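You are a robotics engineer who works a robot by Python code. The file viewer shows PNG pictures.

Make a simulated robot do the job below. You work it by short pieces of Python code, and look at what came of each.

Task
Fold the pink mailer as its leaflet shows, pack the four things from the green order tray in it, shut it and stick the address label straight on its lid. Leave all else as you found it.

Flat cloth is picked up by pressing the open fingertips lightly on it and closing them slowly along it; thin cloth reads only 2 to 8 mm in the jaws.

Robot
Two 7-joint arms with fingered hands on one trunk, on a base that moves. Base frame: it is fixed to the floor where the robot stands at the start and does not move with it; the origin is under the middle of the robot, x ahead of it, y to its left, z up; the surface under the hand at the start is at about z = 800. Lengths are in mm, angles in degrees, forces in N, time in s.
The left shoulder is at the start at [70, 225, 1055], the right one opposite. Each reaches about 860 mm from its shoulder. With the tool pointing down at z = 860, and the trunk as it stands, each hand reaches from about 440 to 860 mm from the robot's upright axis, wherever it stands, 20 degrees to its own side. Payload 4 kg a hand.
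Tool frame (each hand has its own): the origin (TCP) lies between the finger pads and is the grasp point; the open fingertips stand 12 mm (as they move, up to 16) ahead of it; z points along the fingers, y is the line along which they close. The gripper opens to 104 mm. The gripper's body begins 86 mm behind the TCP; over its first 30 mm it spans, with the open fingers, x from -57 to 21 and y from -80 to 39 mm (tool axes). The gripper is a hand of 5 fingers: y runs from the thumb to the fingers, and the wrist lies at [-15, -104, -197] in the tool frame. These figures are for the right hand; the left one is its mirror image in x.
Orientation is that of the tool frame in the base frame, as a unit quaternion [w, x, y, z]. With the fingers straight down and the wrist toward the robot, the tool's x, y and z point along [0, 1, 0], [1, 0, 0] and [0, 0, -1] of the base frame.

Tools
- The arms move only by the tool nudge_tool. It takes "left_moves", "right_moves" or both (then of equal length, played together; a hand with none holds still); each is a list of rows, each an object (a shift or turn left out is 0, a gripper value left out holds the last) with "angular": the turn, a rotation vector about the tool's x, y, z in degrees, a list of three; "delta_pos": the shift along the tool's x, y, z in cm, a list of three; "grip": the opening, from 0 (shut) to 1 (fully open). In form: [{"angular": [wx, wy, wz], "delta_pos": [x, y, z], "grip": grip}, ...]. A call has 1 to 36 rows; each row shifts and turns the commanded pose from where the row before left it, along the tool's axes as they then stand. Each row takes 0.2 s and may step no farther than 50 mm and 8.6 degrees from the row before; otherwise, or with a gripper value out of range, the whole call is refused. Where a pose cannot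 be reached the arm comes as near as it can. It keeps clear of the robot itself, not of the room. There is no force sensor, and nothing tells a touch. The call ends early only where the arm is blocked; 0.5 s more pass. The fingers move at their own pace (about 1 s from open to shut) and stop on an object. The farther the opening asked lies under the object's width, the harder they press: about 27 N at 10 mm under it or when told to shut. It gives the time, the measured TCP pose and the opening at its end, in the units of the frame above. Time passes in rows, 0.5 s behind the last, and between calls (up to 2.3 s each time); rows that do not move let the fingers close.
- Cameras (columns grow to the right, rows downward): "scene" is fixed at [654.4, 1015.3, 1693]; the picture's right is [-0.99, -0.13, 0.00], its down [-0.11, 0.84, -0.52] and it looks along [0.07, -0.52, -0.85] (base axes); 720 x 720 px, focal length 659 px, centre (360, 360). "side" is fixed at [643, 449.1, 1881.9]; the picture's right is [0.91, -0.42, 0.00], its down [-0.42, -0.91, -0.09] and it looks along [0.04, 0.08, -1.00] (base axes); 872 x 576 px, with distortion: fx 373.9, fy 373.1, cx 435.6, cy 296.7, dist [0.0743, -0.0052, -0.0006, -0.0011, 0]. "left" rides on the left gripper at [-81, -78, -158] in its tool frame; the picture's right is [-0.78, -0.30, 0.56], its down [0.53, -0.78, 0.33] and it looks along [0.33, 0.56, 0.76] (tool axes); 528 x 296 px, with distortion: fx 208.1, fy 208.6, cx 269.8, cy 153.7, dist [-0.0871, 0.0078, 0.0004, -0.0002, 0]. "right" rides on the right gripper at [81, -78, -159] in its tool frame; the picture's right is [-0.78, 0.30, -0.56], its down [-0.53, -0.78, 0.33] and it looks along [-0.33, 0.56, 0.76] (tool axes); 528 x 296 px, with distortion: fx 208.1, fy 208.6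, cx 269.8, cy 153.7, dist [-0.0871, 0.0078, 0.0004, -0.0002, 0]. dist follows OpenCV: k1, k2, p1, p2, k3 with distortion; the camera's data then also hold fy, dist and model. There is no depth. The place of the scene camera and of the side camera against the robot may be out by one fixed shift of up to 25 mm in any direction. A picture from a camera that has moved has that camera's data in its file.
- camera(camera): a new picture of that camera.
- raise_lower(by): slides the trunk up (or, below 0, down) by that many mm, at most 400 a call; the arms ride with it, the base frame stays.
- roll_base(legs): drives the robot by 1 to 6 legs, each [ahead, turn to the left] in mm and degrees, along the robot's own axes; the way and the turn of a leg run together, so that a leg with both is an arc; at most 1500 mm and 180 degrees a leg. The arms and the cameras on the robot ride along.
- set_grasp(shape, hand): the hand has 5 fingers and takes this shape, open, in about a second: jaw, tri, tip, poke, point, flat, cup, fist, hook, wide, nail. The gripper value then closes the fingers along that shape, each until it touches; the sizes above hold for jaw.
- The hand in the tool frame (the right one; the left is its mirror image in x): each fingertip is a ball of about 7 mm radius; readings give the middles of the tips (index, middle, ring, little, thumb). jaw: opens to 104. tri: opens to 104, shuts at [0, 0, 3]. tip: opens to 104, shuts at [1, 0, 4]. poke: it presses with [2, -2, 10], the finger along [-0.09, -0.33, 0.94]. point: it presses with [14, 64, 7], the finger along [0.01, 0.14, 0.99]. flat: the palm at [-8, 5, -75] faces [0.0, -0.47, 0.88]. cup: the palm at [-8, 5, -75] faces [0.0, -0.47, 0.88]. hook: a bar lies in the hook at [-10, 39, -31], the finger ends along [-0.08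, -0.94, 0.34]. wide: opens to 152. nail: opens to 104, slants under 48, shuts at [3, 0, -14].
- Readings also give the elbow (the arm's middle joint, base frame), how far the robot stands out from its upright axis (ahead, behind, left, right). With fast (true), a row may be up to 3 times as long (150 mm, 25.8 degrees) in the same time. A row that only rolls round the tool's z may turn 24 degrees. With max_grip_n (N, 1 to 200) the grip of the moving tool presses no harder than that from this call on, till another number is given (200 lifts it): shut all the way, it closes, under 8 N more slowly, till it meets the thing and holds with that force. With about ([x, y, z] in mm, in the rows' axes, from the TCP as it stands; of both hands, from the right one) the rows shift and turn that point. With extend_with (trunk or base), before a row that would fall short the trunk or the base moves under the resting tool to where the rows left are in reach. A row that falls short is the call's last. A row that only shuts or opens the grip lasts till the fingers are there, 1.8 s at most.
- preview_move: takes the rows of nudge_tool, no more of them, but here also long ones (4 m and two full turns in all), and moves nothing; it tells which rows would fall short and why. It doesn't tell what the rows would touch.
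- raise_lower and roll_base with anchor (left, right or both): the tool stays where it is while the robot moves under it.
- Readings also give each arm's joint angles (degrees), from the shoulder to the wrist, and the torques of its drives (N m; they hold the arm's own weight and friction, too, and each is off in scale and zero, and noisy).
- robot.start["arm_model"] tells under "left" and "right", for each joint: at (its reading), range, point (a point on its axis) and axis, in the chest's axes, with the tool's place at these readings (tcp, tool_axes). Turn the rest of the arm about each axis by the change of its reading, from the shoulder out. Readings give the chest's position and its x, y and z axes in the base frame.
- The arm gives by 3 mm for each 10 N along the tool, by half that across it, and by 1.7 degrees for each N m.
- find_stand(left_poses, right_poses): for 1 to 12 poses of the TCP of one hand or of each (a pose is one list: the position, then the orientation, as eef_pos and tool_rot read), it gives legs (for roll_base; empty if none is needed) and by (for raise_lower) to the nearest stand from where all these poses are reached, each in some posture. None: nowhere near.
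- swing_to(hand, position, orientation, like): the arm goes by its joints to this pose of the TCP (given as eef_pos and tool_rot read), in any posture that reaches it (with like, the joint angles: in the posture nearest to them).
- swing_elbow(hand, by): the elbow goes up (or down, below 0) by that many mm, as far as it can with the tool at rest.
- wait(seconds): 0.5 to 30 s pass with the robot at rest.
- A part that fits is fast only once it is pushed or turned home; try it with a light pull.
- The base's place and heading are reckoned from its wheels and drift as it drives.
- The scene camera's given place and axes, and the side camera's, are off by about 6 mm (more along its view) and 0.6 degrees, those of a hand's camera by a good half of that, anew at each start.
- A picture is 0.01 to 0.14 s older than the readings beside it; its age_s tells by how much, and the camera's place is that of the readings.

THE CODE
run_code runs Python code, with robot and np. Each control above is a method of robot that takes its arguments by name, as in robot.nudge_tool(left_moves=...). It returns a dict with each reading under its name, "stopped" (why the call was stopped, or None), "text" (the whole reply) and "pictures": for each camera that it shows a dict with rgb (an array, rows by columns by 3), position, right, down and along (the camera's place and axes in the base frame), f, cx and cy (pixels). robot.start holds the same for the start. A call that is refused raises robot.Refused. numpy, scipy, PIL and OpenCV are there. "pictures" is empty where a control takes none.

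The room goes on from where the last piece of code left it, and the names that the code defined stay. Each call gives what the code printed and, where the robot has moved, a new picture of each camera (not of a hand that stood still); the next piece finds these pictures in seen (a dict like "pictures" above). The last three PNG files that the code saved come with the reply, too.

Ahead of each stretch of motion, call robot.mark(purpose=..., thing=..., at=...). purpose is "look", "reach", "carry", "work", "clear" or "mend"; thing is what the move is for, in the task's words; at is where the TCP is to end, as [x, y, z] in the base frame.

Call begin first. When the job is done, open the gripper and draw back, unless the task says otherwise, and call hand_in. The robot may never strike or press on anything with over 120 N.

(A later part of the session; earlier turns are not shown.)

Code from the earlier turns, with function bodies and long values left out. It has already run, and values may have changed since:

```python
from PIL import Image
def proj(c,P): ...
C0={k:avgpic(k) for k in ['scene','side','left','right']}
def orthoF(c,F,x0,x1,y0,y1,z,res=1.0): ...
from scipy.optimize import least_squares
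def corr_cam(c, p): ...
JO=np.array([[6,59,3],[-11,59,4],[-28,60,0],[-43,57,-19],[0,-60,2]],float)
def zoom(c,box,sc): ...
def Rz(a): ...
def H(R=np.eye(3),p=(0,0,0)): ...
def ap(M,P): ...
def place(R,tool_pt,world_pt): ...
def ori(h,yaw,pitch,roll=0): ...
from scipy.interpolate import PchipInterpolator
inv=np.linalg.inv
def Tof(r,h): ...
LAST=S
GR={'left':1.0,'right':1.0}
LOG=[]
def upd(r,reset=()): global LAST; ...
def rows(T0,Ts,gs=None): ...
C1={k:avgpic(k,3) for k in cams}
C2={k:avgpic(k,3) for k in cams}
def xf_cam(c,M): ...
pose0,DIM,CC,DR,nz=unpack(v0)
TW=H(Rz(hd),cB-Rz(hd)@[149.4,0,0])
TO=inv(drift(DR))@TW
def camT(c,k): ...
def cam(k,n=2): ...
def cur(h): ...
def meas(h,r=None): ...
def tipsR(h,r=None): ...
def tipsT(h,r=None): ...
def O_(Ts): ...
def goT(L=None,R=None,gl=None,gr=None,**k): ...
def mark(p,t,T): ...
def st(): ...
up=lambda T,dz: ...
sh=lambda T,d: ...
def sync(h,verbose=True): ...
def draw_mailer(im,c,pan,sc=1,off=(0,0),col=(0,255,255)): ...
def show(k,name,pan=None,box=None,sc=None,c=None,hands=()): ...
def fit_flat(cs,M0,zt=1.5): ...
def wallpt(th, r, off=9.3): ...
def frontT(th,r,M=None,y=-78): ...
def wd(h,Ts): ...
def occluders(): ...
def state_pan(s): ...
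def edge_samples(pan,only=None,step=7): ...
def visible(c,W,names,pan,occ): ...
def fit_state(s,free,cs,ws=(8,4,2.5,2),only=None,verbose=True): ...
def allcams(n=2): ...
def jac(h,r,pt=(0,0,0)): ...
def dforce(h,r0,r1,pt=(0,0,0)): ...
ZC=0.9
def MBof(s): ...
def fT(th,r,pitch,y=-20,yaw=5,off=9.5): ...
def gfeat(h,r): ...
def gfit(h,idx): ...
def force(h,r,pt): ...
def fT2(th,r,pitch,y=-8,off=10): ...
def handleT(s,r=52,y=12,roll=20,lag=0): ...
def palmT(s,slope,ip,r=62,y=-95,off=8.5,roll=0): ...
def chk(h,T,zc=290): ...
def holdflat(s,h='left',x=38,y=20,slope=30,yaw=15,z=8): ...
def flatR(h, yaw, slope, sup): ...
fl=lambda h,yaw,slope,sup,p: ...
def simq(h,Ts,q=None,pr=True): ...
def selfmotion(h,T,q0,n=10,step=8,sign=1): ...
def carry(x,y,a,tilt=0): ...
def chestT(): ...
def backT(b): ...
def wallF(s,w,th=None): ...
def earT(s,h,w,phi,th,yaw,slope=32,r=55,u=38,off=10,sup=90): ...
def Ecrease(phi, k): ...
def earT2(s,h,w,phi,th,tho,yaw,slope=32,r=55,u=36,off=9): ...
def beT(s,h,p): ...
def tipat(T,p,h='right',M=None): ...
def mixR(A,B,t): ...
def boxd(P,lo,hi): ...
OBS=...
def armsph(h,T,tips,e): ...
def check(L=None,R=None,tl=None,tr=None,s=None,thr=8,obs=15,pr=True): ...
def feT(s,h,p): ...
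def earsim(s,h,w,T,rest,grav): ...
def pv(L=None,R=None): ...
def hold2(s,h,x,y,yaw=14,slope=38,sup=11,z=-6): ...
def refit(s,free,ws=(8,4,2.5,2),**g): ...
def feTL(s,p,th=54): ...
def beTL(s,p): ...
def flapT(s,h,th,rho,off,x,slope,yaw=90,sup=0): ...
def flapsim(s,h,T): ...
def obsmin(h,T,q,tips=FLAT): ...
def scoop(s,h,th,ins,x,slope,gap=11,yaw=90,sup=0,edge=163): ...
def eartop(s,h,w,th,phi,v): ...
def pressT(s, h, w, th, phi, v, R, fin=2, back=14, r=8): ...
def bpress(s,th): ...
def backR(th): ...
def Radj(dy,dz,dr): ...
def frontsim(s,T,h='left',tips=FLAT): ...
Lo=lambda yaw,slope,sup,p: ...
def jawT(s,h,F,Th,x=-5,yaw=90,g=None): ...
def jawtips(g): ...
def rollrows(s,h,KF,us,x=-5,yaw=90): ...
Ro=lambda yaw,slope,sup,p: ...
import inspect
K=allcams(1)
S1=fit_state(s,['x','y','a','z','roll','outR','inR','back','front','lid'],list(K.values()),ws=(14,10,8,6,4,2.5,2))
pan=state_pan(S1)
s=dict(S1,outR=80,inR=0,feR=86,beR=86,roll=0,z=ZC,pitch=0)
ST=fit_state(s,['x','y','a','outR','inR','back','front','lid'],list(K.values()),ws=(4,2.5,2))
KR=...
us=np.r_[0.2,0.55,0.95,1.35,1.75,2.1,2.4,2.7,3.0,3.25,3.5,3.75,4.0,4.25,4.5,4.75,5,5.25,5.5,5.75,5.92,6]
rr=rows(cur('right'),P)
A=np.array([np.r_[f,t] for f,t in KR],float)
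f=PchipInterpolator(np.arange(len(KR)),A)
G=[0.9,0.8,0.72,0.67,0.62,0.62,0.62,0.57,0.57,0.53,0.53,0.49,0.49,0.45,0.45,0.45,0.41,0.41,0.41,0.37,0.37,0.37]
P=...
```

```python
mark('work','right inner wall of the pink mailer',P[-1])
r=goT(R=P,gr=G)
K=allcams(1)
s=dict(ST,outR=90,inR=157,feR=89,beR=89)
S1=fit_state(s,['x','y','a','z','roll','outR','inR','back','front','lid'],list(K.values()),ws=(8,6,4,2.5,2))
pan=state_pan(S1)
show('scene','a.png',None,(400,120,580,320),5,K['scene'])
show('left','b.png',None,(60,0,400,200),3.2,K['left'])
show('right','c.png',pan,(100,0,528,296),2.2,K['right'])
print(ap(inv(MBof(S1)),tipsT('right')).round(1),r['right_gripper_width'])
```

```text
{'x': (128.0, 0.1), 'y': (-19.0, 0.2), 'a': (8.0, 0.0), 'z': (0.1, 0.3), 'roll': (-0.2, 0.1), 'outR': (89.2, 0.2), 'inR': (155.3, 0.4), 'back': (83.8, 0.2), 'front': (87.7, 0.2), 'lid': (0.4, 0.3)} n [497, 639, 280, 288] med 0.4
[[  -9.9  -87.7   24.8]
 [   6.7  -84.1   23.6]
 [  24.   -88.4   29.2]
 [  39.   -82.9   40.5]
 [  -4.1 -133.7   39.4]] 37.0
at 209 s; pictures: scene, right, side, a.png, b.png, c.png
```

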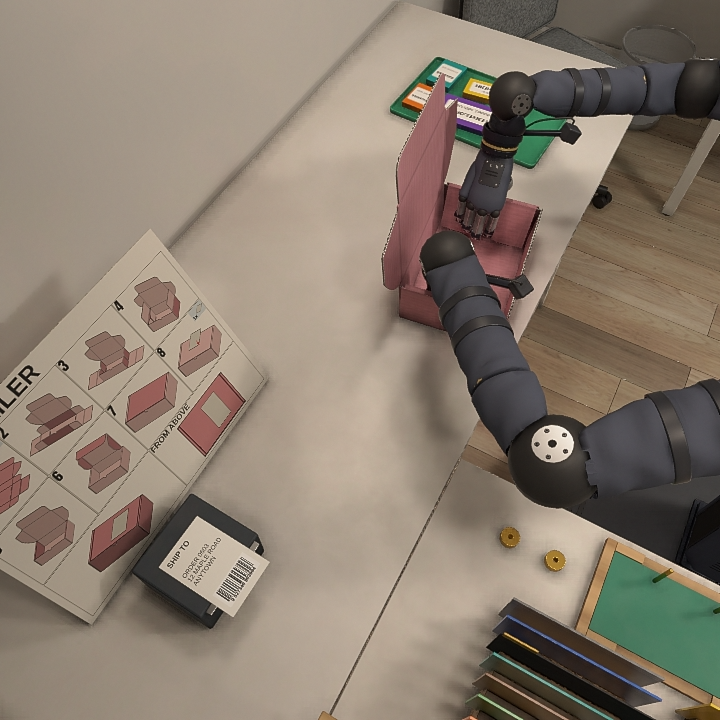

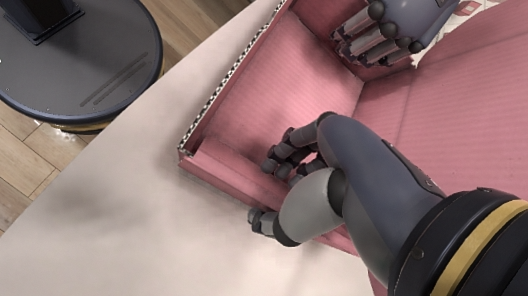

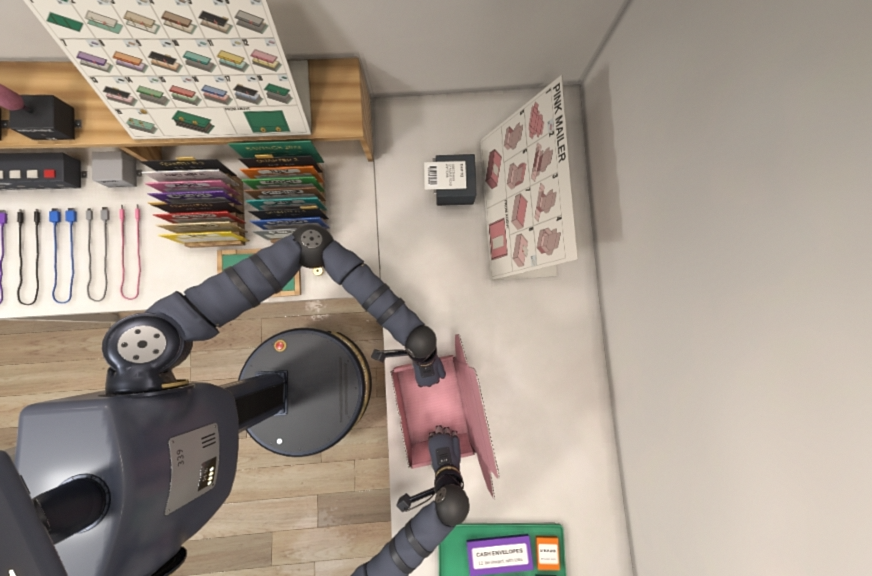

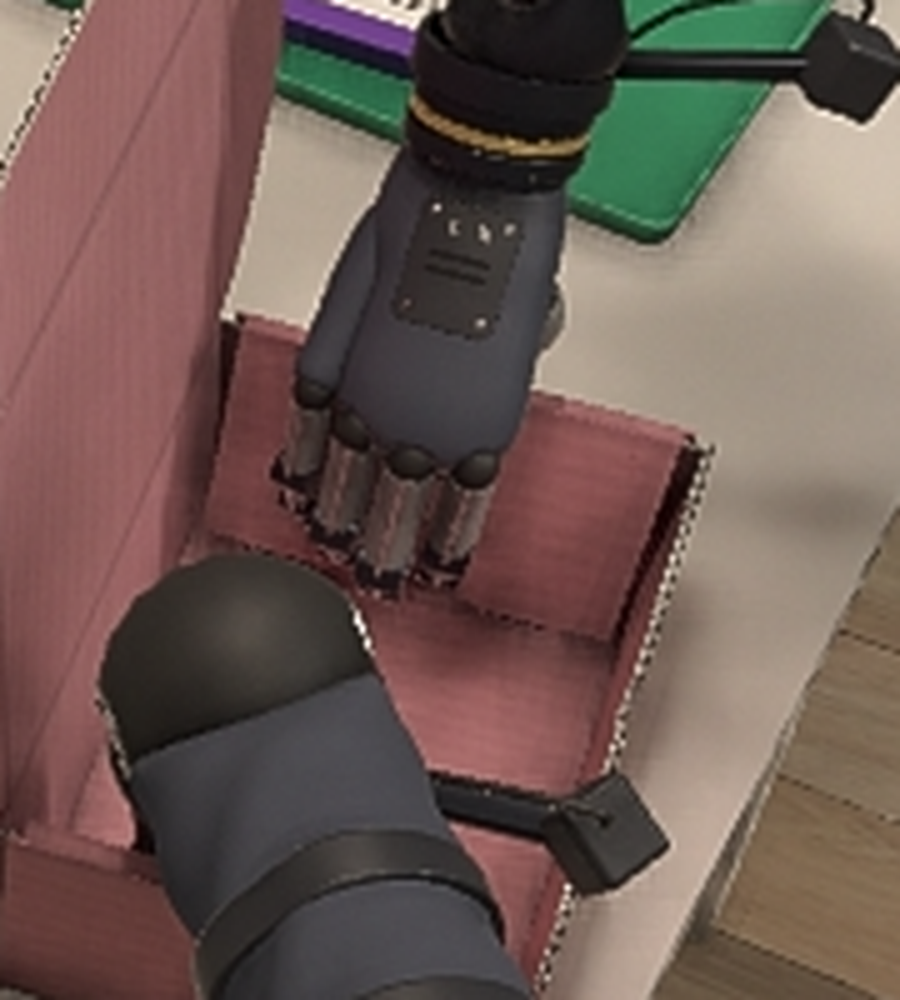

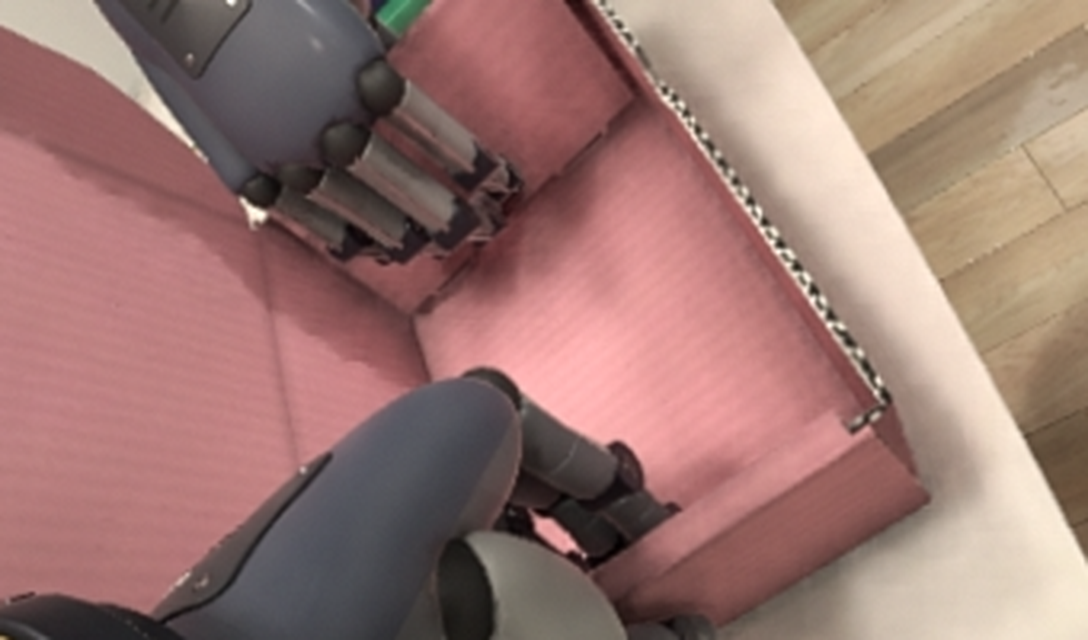

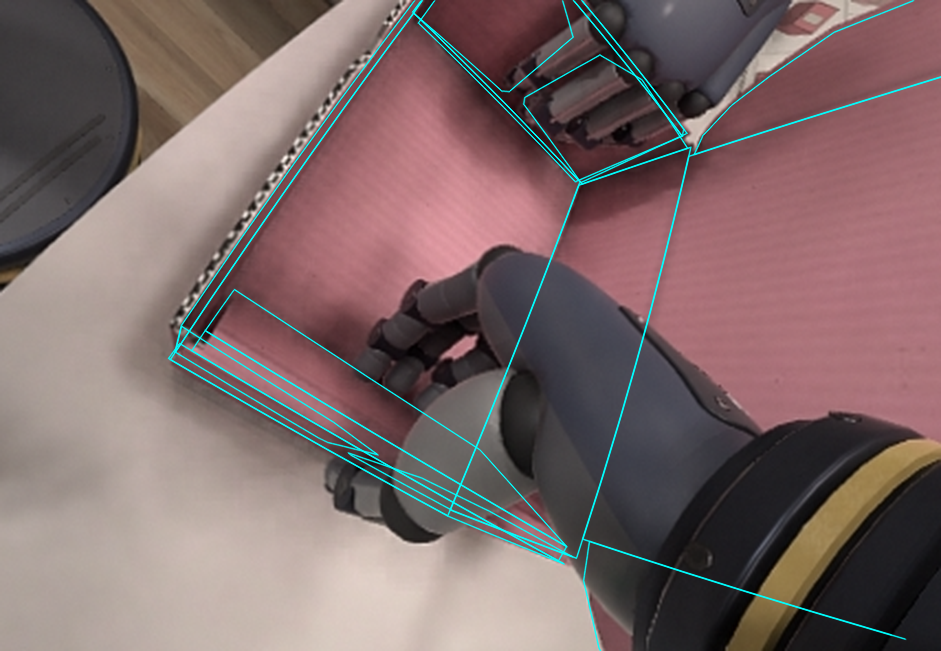

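```python
ST=dict(S1,z=ZC,roll=0); MB=MBof(ST)
print((inv(MB)@cur('right'))[:3,3].round(1))
P=[MB@place(ori('right',90,p),(0,0,0),(-5,-y,z)) for p,y,z in [(-15,112,31.5),(-14,115,30.5),(-13,117.5,30),(-12,119,29.5),(-11,120,29.5),(-11,120,29.5),(-11,120,29.5)]]
mark('work','right inner wall of the pink mailer',P[-1])
r=goT(R=P,gr=[0.25,0.1,0,0,0,0,0])
K=allcams(1)
s=dict(ST,outR=90,inR=178)
S1=fit_state(s,['x','y','a','z','roll','outR','inR','back','front','lid'],list(K.values()),ws=(8,6,4,2.5,2))
pan=state_pan(S1)
show('scene','a.png',None,(400,120,580,320),5,K['scene'])
show('left','b.png',None,(60,0,400,200),3.2,K['left'])
show('right','c.png',None,(100,0,528,296),2.2,K['right'])
print(ap(inv(MBof(S1)),tipsT('right')).round(1),r['right_gripper_width'],r['left_gripper_width'])
```

```text
[  -4.2 -109.8   32.5]
{'x': (125.5, 0.2), 'y': (-18.5, 0.2), 'a': (8.1, 0.0), 'z': (-0.3, 0.2), 'roll': (-0.1, 0.1), 'outR': (89.8, 0.2), 'inR': (178.6, 0.6), 'back': (81.7, 0.2), 'front': (89.4, 0.2), 'lid': (2.2, 0.2)} n [493, 606, 311, 273] med 0.32
[[  -6.8 -113.8   30. ]
 [   8.1 -112.2   31.7]
 [  25.9 -110.7   33.5]
 [  41.9 -107.1   43.2]
 [  -1.6 -132.5   36.7]] 15.2 9.3
at 211 s; pictures: scene, right, side, a.png, b.png, c.png
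```

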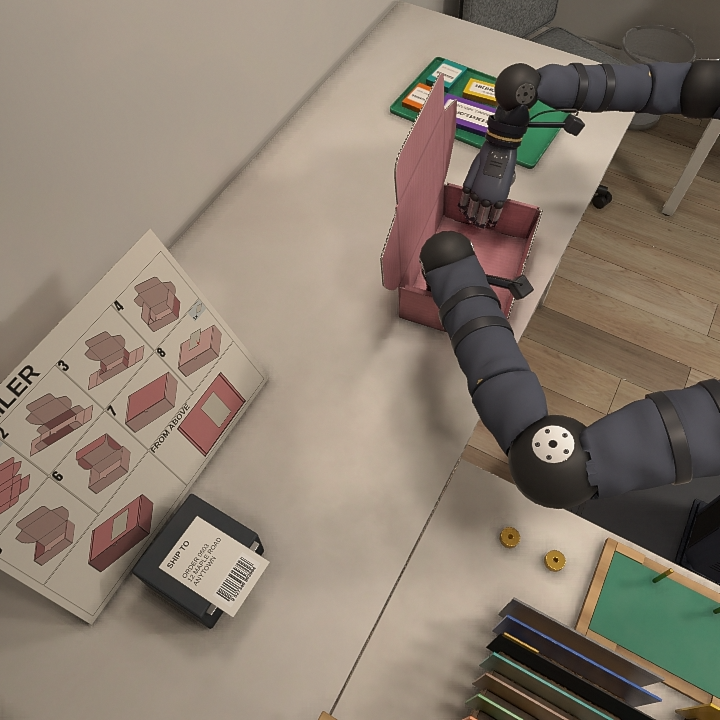

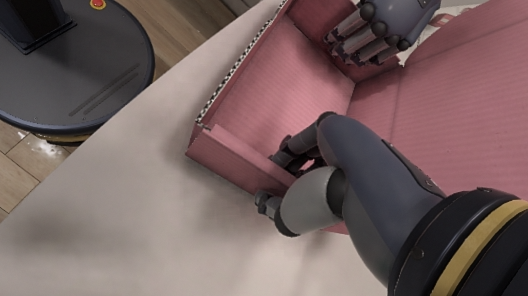

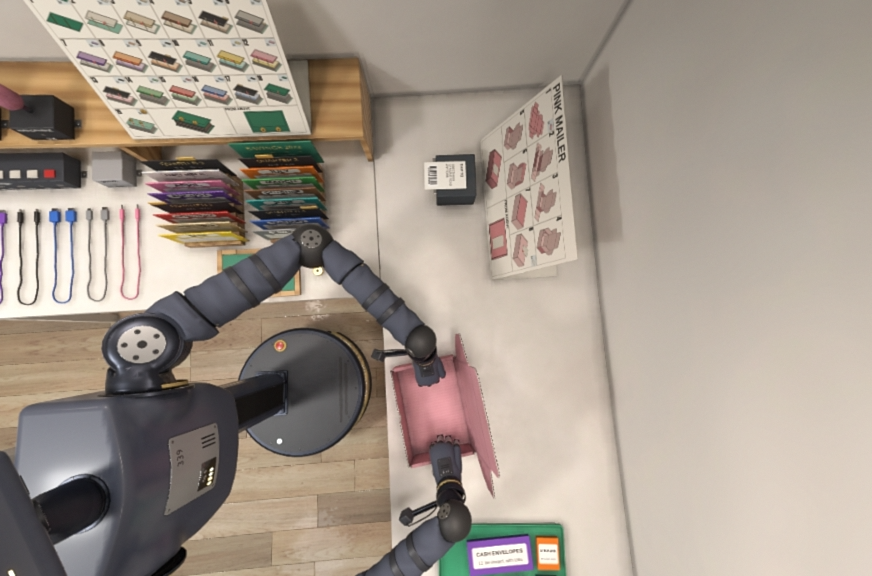

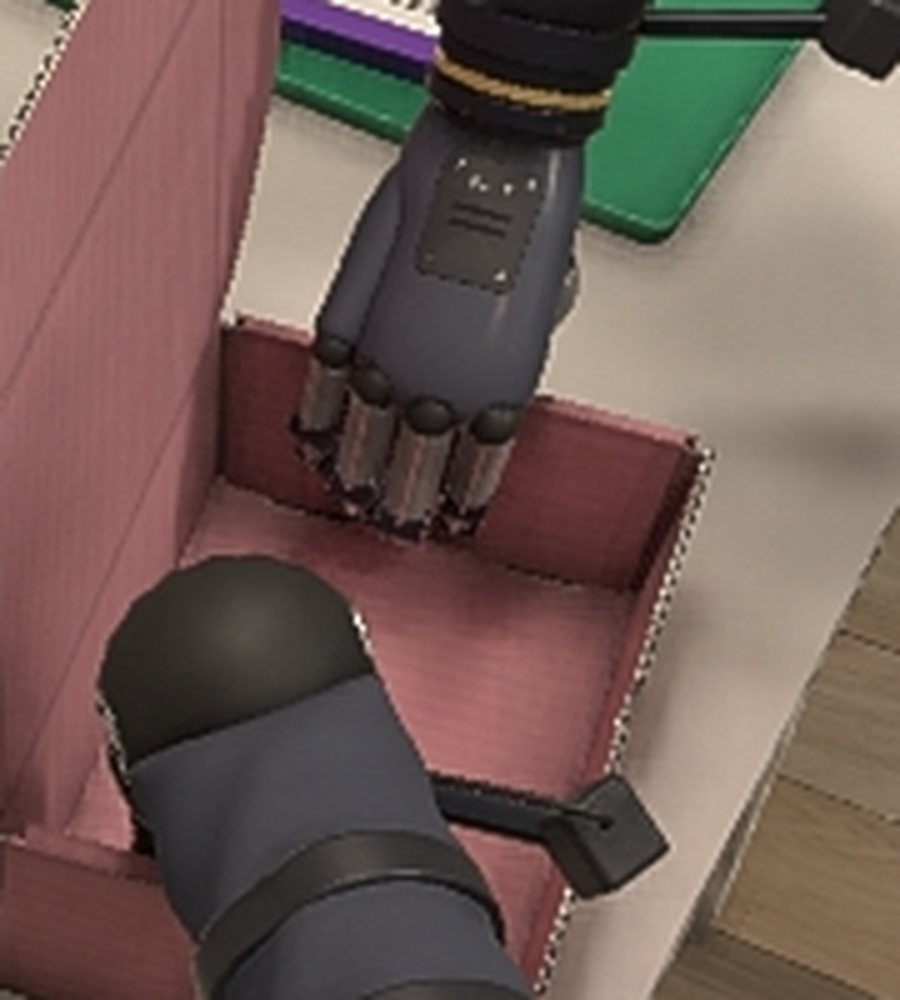

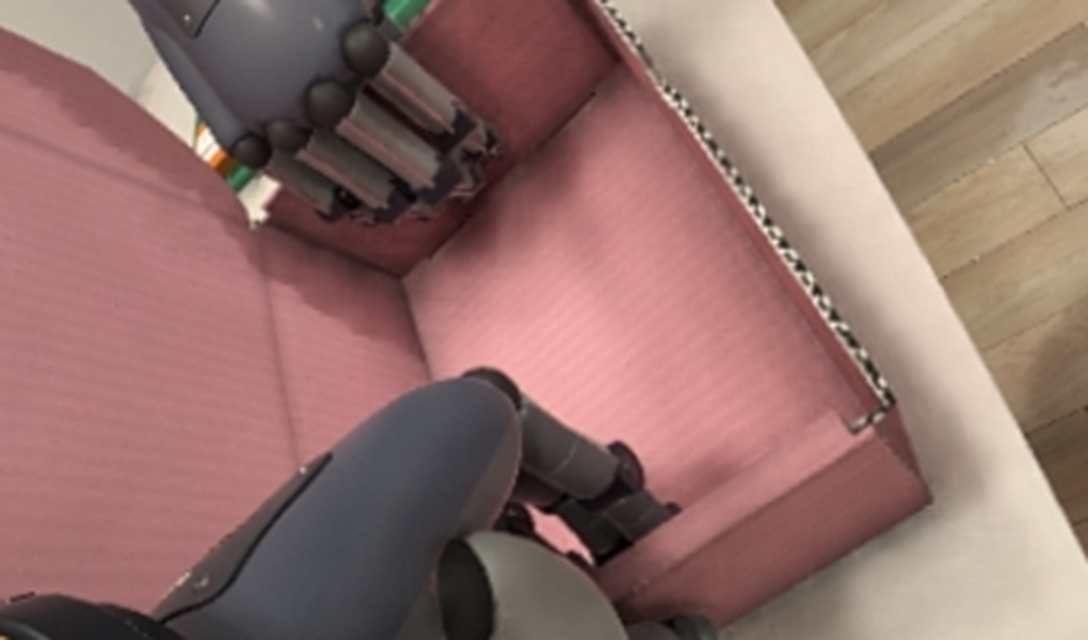

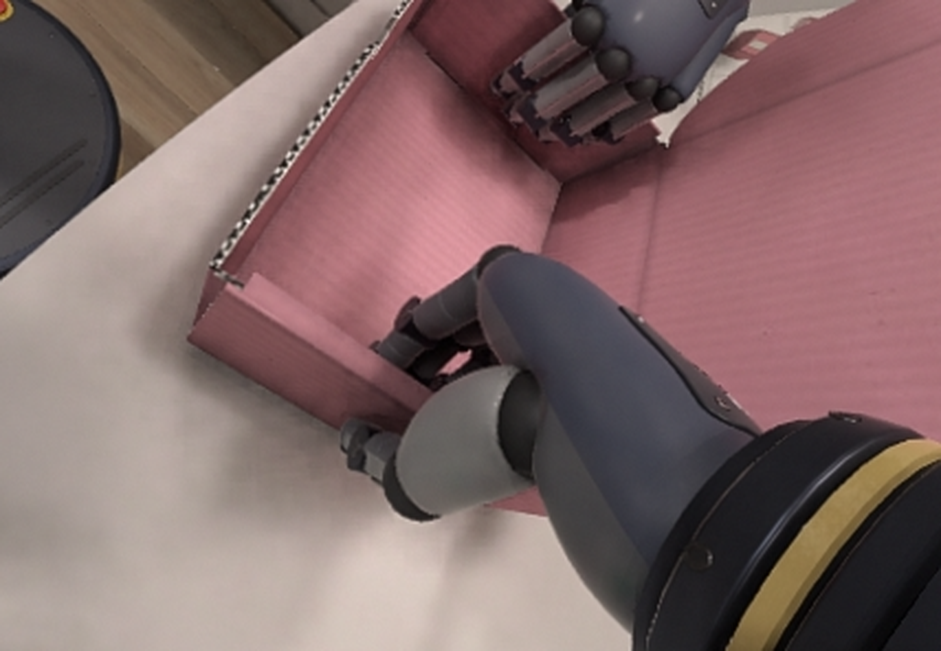

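```python
ST=fit_state(dict(S1,z=ZC,roll=0,inR=180,outR=90,x=127,back=84.5,front=87.5,lid=0),['x','y','a','back','front','lid'],list(K.values()),ws=(4,2.5,2))
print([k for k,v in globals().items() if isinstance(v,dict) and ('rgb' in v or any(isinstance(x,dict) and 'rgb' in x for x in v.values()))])
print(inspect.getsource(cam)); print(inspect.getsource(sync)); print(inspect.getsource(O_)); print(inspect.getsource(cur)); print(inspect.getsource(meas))
print(TO.round(3),TW.round(3),DR,CC)
print(LAST['stands out'],LAST['trunk travel left (down, up)'],LAST['robot x, y, heading'])
c=cam('scene',4); c2=cam('side',4)
Image.fromarray(zoom(c,(380,45,590,175),6)).save('a.png')
Image.fromarray(zoom(c2,(430,505,590,576),7)).save('b.png')
print({k:(np.round(v[0]),np.round(v[1])) for k,v in OBS.items()})
```

```text
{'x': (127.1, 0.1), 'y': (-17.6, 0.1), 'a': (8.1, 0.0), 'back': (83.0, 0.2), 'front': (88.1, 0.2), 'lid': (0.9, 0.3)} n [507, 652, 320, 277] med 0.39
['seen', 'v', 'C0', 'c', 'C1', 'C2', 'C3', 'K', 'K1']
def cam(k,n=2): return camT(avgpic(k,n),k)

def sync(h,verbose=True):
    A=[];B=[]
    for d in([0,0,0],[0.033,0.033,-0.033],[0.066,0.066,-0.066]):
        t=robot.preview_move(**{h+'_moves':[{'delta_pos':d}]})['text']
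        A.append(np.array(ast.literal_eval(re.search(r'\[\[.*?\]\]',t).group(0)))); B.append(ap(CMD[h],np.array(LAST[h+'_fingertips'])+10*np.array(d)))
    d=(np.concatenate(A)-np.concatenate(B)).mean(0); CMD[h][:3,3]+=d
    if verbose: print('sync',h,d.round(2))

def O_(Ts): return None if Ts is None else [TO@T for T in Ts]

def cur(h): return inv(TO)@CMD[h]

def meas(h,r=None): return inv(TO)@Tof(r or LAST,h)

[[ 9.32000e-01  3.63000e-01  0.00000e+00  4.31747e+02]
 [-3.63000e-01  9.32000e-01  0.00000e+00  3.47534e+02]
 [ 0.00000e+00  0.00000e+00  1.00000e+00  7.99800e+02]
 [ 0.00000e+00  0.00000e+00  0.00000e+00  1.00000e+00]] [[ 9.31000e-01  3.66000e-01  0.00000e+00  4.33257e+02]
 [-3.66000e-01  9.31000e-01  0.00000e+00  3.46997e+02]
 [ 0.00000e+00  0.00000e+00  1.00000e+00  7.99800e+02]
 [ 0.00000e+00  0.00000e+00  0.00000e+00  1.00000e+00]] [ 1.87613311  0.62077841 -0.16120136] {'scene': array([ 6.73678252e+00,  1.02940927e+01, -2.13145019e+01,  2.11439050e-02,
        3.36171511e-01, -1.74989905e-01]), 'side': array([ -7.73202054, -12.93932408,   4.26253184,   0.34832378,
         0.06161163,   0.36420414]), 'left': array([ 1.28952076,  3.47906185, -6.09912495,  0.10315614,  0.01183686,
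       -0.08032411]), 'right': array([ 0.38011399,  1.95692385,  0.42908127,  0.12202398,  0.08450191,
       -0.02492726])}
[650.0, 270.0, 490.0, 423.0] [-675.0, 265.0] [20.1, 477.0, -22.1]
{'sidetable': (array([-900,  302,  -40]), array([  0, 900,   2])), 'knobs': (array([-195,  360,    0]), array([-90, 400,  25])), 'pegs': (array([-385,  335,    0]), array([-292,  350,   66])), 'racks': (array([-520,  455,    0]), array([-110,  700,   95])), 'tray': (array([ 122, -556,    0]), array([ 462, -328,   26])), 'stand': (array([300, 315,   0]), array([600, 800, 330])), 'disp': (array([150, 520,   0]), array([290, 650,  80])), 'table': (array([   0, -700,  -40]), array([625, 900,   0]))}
at 211 s; pictures: a.png, b.png
```

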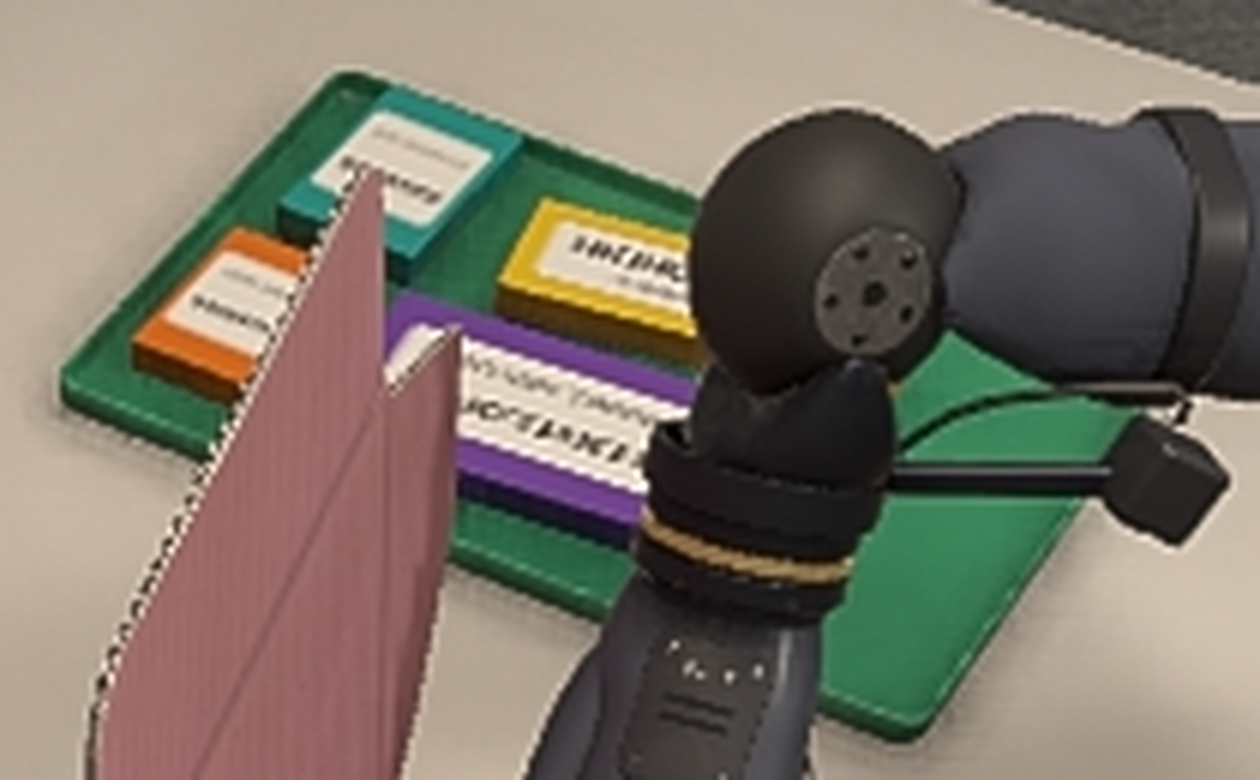

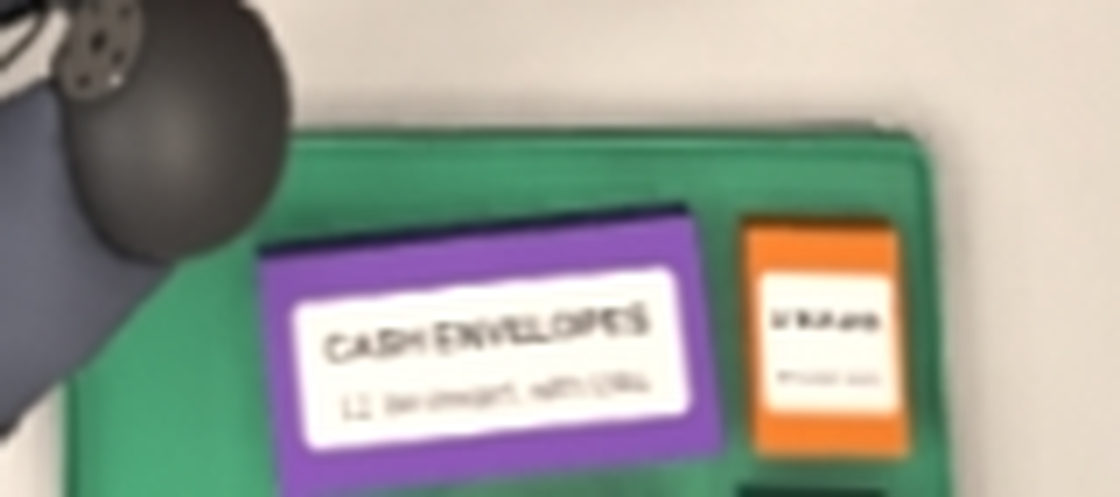

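```python
for n in ['C0','C1','C2','C3','K1']:
    d=globals()[n]; print(n,[k for k in d][:8], [np.round(d[k]['position']) for k in d if isinstance(d[k],dict)])
import os; print([f for f in os.listdir('.')][:80])
Image.fromarray(zoom(C0['scene'],(380,45,590,175),6)).save('a.png')
Image.fromarray(zoom(C0['side'],(430,505,590,576),7)).save('b.png')
Image.fromarray(np.vstack([np.hstack([globals()[n]['right']['rgb'] if 'right' in globals()[n] and isinstance(globals()[n]['right'],dict) else np.zeros((296,528,3),np.uint8) for n in ns]) for ns in (['C0','C1'],['C2','C3'],['K1','K'])])).save('c.png')
```

```text
C0 ['scene', 'side', 'left', 'right'] [array([ 654., 1015., 1693.]), array([ 643.,  449., 1882.]), array([ 352.,  345., 1144.]), array([ 523.,   69., 1144.])]
C1 ['scene', 'side', 'left', 'right'] [array([ 654., 1015., 1693.]), array([ 643.,  449., 1882.]), array([ 351.,  345., 1268.]), array([ 338., -284., 1234.])]
C2 ['scene', 'side', 'left', 'right'] [array([ 654., 1015., 1693.]), array([ 643.,  449., 1882.]), array([ 389.,   62., 1240.]), array([ 338., -284., 1233.])]
C3 ['scene', 'side', 'left', 'right'] [array([ 654., 1015., 1693.]), array([ 643.,  449., 1882.]), array([ 405.,  388., 1239.]), array([ 227.,   90., 1232.])]
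K1 ['scene', 'side', 'left', 'right'] [array([-54., 717., 906.]), array([ 151.,  185., 1079.]), array([ 97.,  57., 175.]), array([-102.,   -8.,  130.])]
['now.json', '.link', '.new', 'a.png', '.mark', 'c.png', '.shown', 'd.png', 'printed.txt', 'pics', 'b.png']
at 211 s; pictures: a.png, b.png, c.png
```

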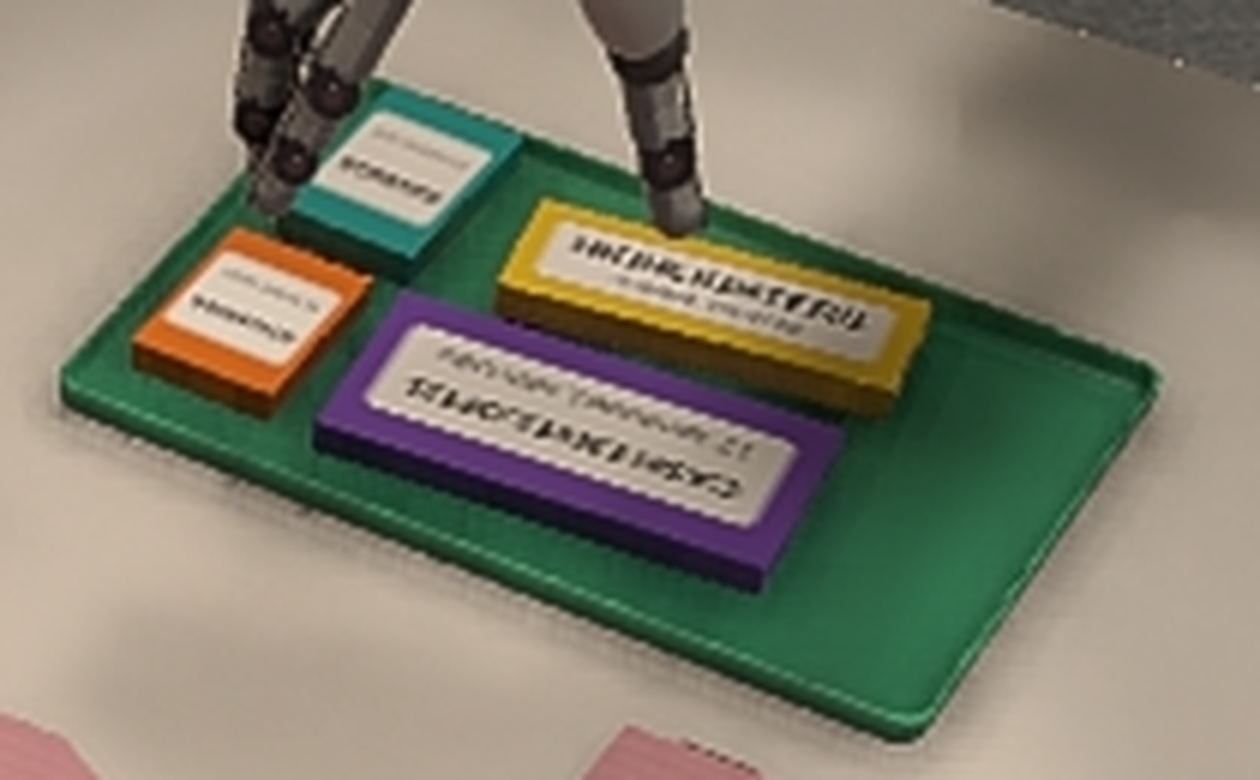

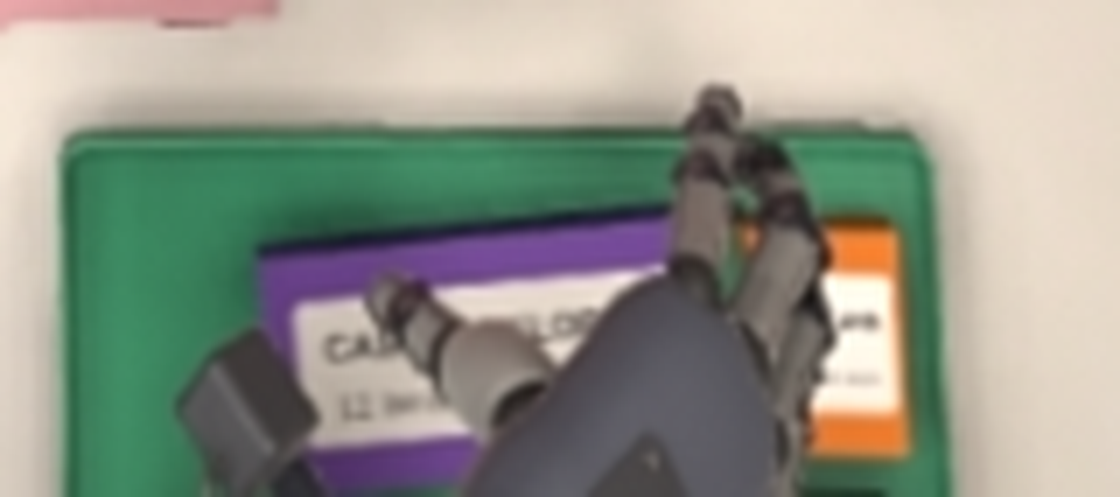

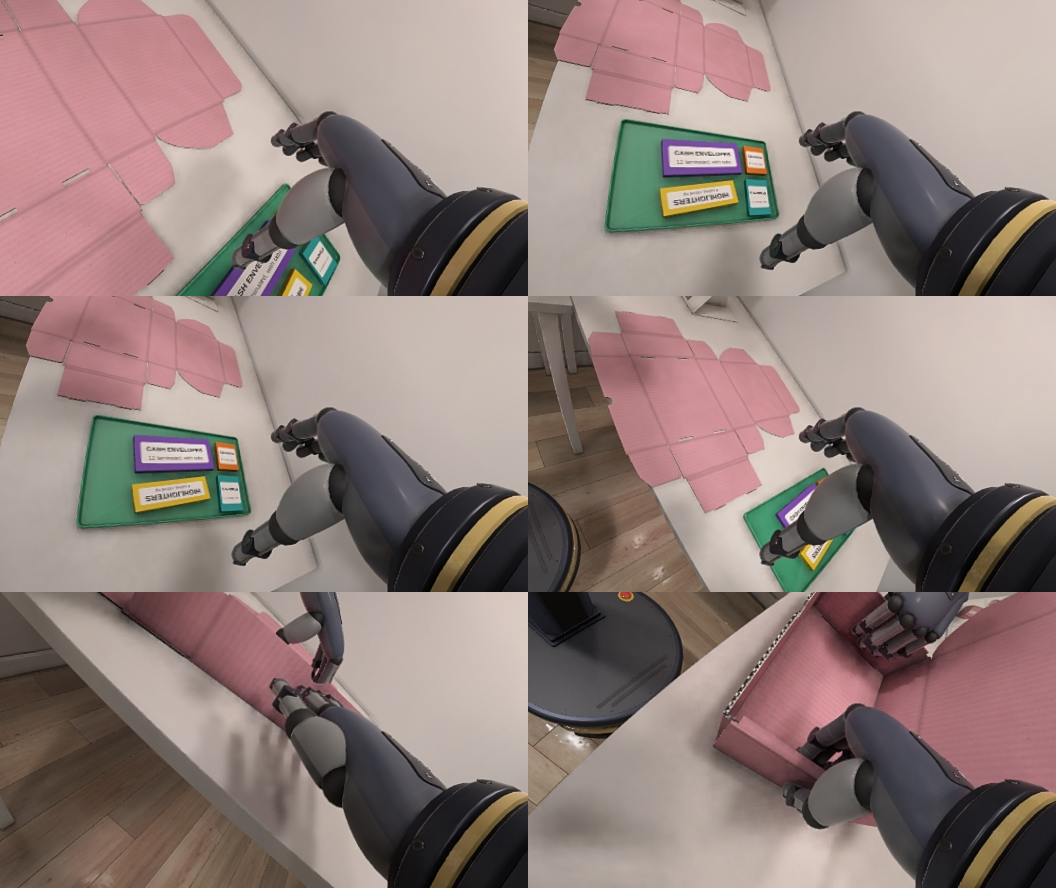

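```python
cw=lambda c,k: xf_cam(corr_cam(c,CC[k]),inv(TW))
V={'scene':cw(C1['scene'],'scene'),'side':cw(C1['side'],'side'),'r1':cw(C1['right'],'right'),'r2':cw(C2['right'],'right'),'r0':cw(C0['right'],'right')}
I=np.eye(4)
def ortho(c,x0,x1,y0,y1,z,res=0.5): return orthoF(c,(np.zeros(3),np.eye(3)),x0,x1,y0,y1,z,res)
ims=[ortho(V[k],110,480,-570,-320,22,0.7) for k in ('scene','side','r1','r2')]
Image.fromarray(np.vstack([np.hstack(ims[:2]),np.hstack(ims[2:])])).save('a.png')
Image.fromarray(zoom(V['scene'],(380,45,590,175),6)).save('b.png')
Image.fromarray(zoom(V['r1'],(70,110,260,240),6)).save('c.png')
```

```text
at 211 s; pictures: a.png, b.png, c.png
```

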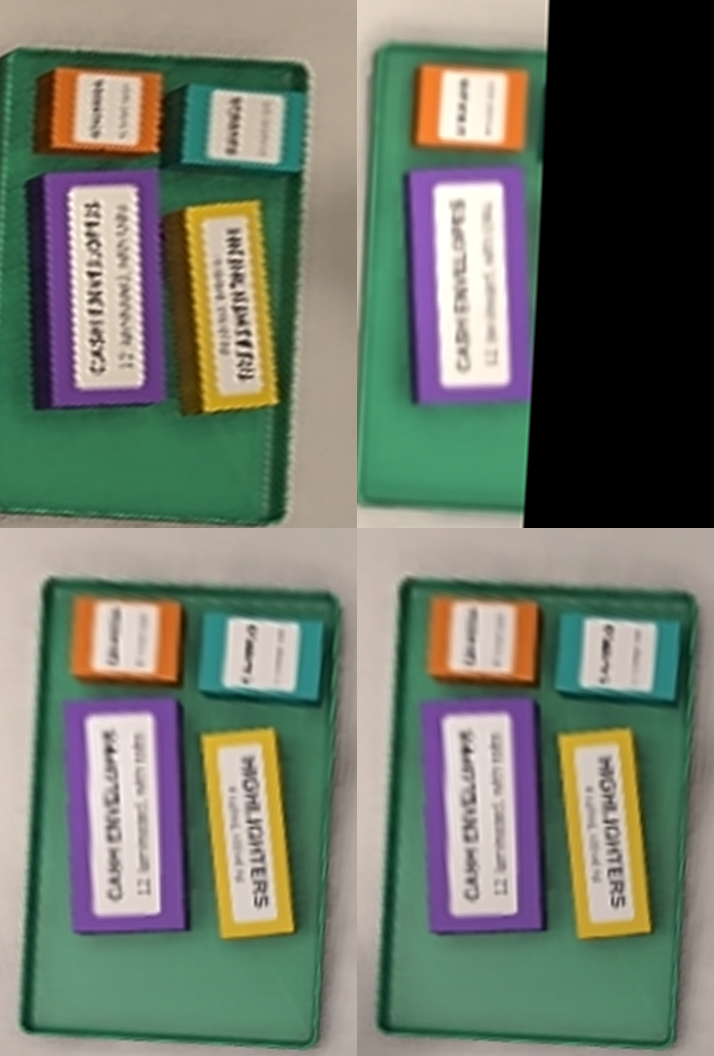

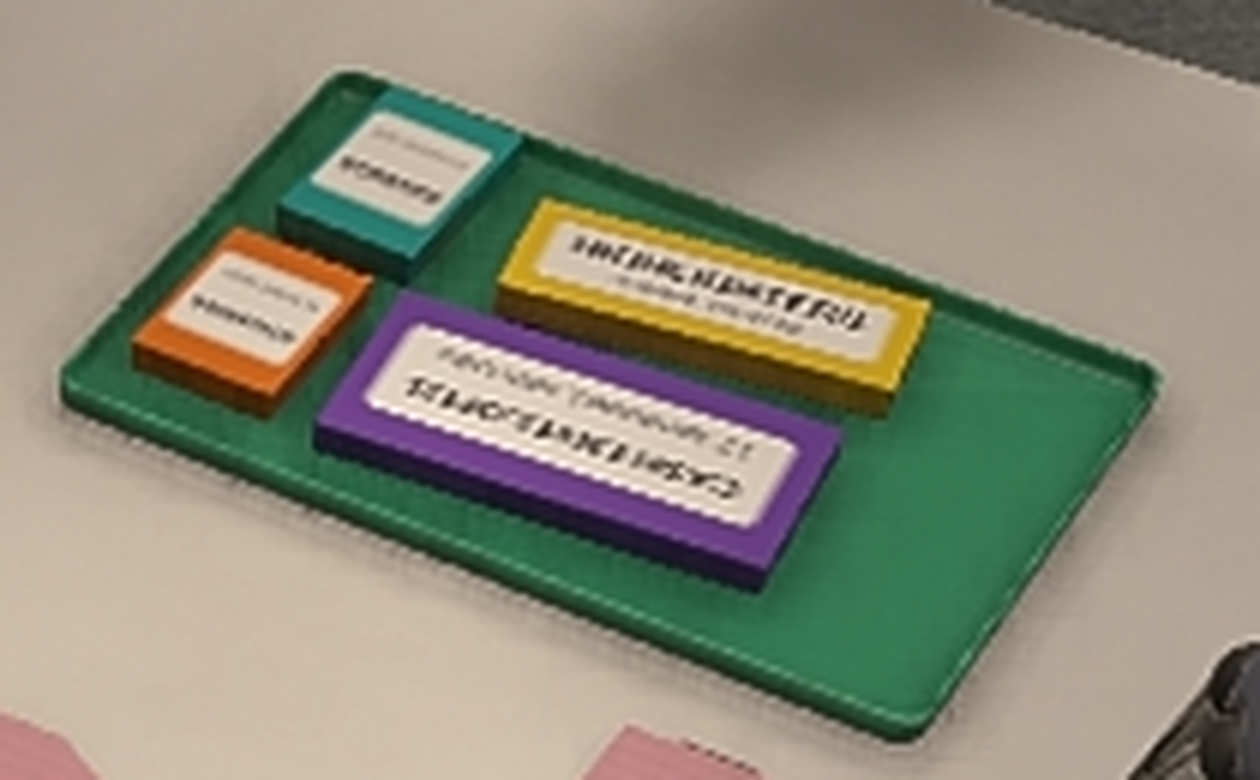

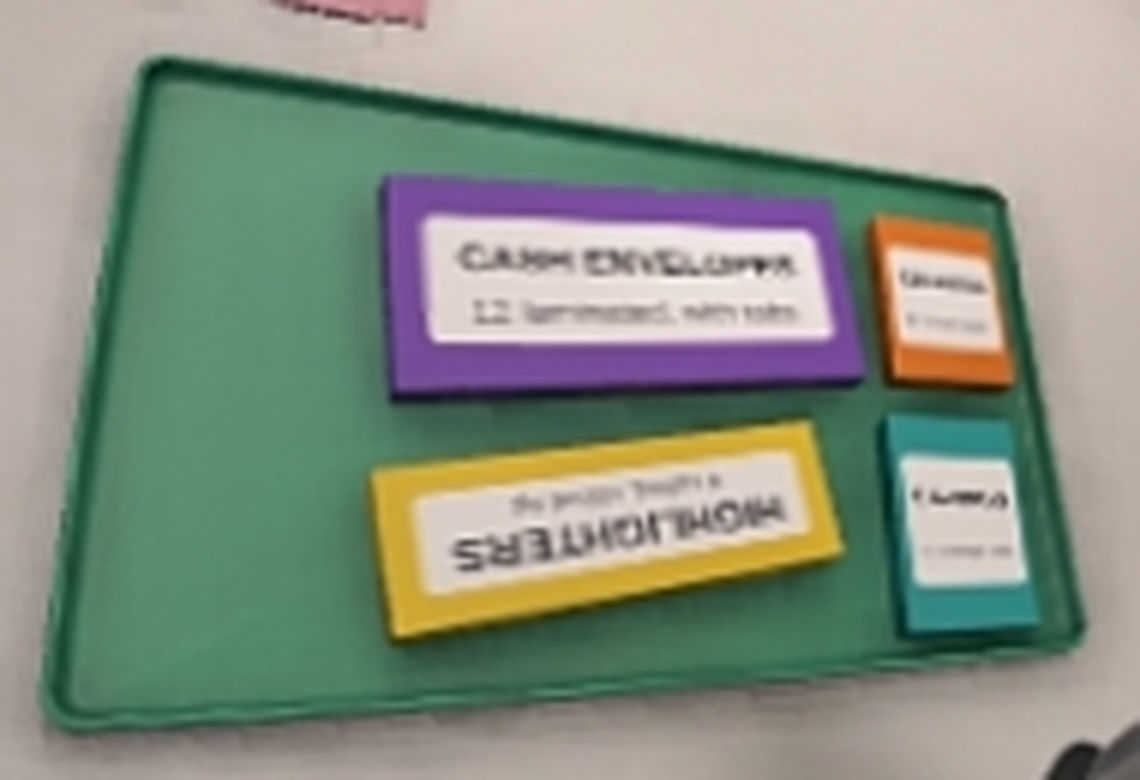

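```python
sc_=lambda p:(380+p[0]/6-0.5,45+p[1]/6-0.5); r1_=lambda p:(70+p[0]/6-0.5,110+p[1]/6-0.5); sd_=lambda p:(430+p[0]/7-0.5,505+p[1]/7-0.5)
# corners: (sx,sy,top?) ; sx=+1 far, sy=+1 left
obs={'purple':[('scene',(1,1,1),sc_((313,423))),('scene',(1,1,0),sc_((314,451))),('scene',(-1,1,1),sc_((766,570))),('scene',(-1,1,0),sc_((762,596))),('scene',(-1,-1,1),sc_((843,430))),('scene',(1,-1,1),sc_((404,289))),
   ('r1',(-1,1,1),r1_((388,174))),('r1',(1,1,1),r1_((831,201))),('r1',(1,-1,1),r1_((866,373))),('r1',(-1,-1,1),r1_((394,393))),('side',(-1,1,1),sd_((257,257))),('side',(1,1,1),sd_((693,214))),('side',(1,-1,1),sd_((724,450)))],
 'yellow':[('scene',(1,1,1),sc_((497,279))),('scene',(1,1,0),sc_((497,315))),('scene',(-1,1,1),sc_((893,390))),('scene',(-1,1,0),sc_((886,421))),('scene',(-1,-1,1),sc_((934,298))),('scene',(1,-1,1),sc_((545,196))),
   ('r1',(-1,1,1),r1_((371,470))),('r1',(1,1,1),r1_((811,420))),('r1',(1,-1,1),r1_((846,550))),('r1',(-1,-1,1),r1_((394,638)))],
 'orange':[('scene',(1,1,1),sc_((133,340))),('scene',(1,1,0),sc_((134,371))),('scene',(-1,1,1),sc_((272,391))),('scene',(-1,1,0),sc_((270,420))),('scene',(-1,-1,1),sc_((375,276))),('scene',(1,-1,1),sc_((237,227))),
   ('r1',(-1,1,1),r1_((876,215))),('r1',(1,1,1),r1_((988,228))),('r1',(1,-1,1),r1_((1015,384))),('r1',(-1,-1,1),r1_((897,379))),('side',(-1,1,1),sd_((743,227))),('side',(1,1,1),sd_((898,231))),('side',(1,-1,1),sd_((910,456))),('side',(-1,-1,1),sd_((754,455)))],
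 'teal':[('scene',(1,1,1),sc_((276,205))),('scene',(1,1,0),sc_((277,238))),('scene',(-1,1,1),sc_((412,257))),('scene',(-1,1,0),sc_((408,288))),('scene',(-1,-1,1),sc_((525,135))),('scene',(1,-1,1),sc_((391,87))),
   ('r1',(-1,1,1),r1_((889,414))),('r1',(1,1,1),r1_((1006,422))),('r1',(1,-1,1),r1_((1040,625))),('r1',(-1,-1,1),r1_((911,632)))]}
def corner(p,c): x,y,a,L,Wd,zt,h=p; return ap(H(Rz(a),(x,y,0)),(c[0]*L/2,c[1]*Wd/2,zt-h*(1-c[2])))
init={'purple':(280,-400,1,160,78,16,13),'yellow':(265,-490,6,143,52,18,15),'orange':(402,-402,-2,56,75,16,13),'teal':(390,-495,-3,56,85,16,13)}
IT={}
for n in obs:
    sol=least_squares(lambda p:np.concatenate([proj(V[k],corner(p,c))-uv for k,c,uv in obs[n]]),init[n]); IT[n]=sol.x; print(n,sol.x.round(1),np.abs(sol.fun).max().round(2))
```

```text
purple [ 281.7 -402.6    2.3  164.1   79.4   14.4   11.3] 0.6
yellow [ 268.2 -491.     5.6  144.6   51.8   16.6   14. ] 0.74
orange [ 406.7 -404.1   -2.7   55.3   75.2   15.3   12. ] 0.64
teal [ 394.6 -500.5   -4.    54.6   84.7   15.    12.8] 0.51
at 211 s; pictures: none, as the robot has not moved
```

```python
rec=[]
for r,_ in LOG:
    for h in('left','right'):
        if r.get(h+'_shape')=='jaw':
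            t=ap(inv(Tof(r,h)),np.array(r[h+'_fingertips'])); 
            if h=='left': t[:,0]*=-1
            rec.append((r[h+'_gripper_width'],t))
seenw=set()
for w,t in sorted(rec,key=lambda x:x[0]):
    if round(w/4) in seenw: continue
    seenw.add(round(w/4)); print(w,t.round(0).tolist())
ims=[ortho(V[k],330,480,-575,-320,10,0.35) for k in ('scene','r1')]
Image.fromarray(np.vstack(ims)).save('a.png')
Image.fromarray(zoom(V['r0'],(200,170,370,296),6)).save('b.png')
```

```text
0.0 [[-92.0, -743.0, 747.0], [-94.0, -726.0, 750.0], [-98.0, -715.0, 756.0], [-108.0, -703.0, 769.0], [-83.0, -739.0, 755.0]]
9.3 [[472.0, 662.0, 715.0], [457.0, 660.0, 718.0], [439.0, 655.0, 721.0], [424.0, 654.0, 732.0], [462.0, 680.0, 713.0]]
10.9 [[457.0, 662.0, 721.0], [442.0, 658.0, 723.0], [428.0, 655.0, 725.0], [413.0, 653.0, 738.0], [448.0, 678.0, 720.0]]
15.2 [[464.0, -103.0, 864.0], [479.0, -105.0, 866.0], [497.0, -108.0, 868.0], [513.0, -108.0, 878.0], [465.0, -123.0, 870.0]]
34.6 [[471.0, 725.0, 659.0], [455.0, 719.0, 661.0], [437.0, 719.0, 664.0], [423.0, 718.0, 678.0], [457.0, 762.0, 651.0]]
46.8 [[90.0, -501.0, 847.0], [77.0, -488.0, 847.0], [65.0, -478.0, 851.0], [48.0, -472.0, 860.0], [121.0, -466.0, 887.0]]
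55.1 [[637.0, 243.0, 808.0], [621.0, 245.0, 808.0], [604.0, 243.0, 810.0], [589.0, 242.0, 824.0], [632.0, 315.0, 808.0]]
58.2 [[636.0, 237.0, 810.0], [619.0, 236.0, 810.0], [602.0, 236.0, 813.0], [587.0, 235.0, 827.0], [628.0, 309.0, 812.0]]
97.0 [[420.0, -586.0, 665.0], [437.0, -588.0, 663.0], [454.0, -595.0, 666.0], [468.0, -615.0, 677.0], [373.0, -677.0, 615.0]]
98.2 [[530.0, 247.0, 1065.0], [513.0, 242.0, 1061.0], [496.0, 238.0, 1065.0], [480.0, 232.0, 1085.0], [521.0, 348.0, 1105.0]]
103.1 [[68.0, -593.0, 1107.0], [69.0, -611.0, 1107.0], [68.0, -628.0, 1111.0], [66.0, -642.0, 1130.0], [-50.0, -601.0, 1109.0]]
at 211 s; pictures: a.png, b.png
```

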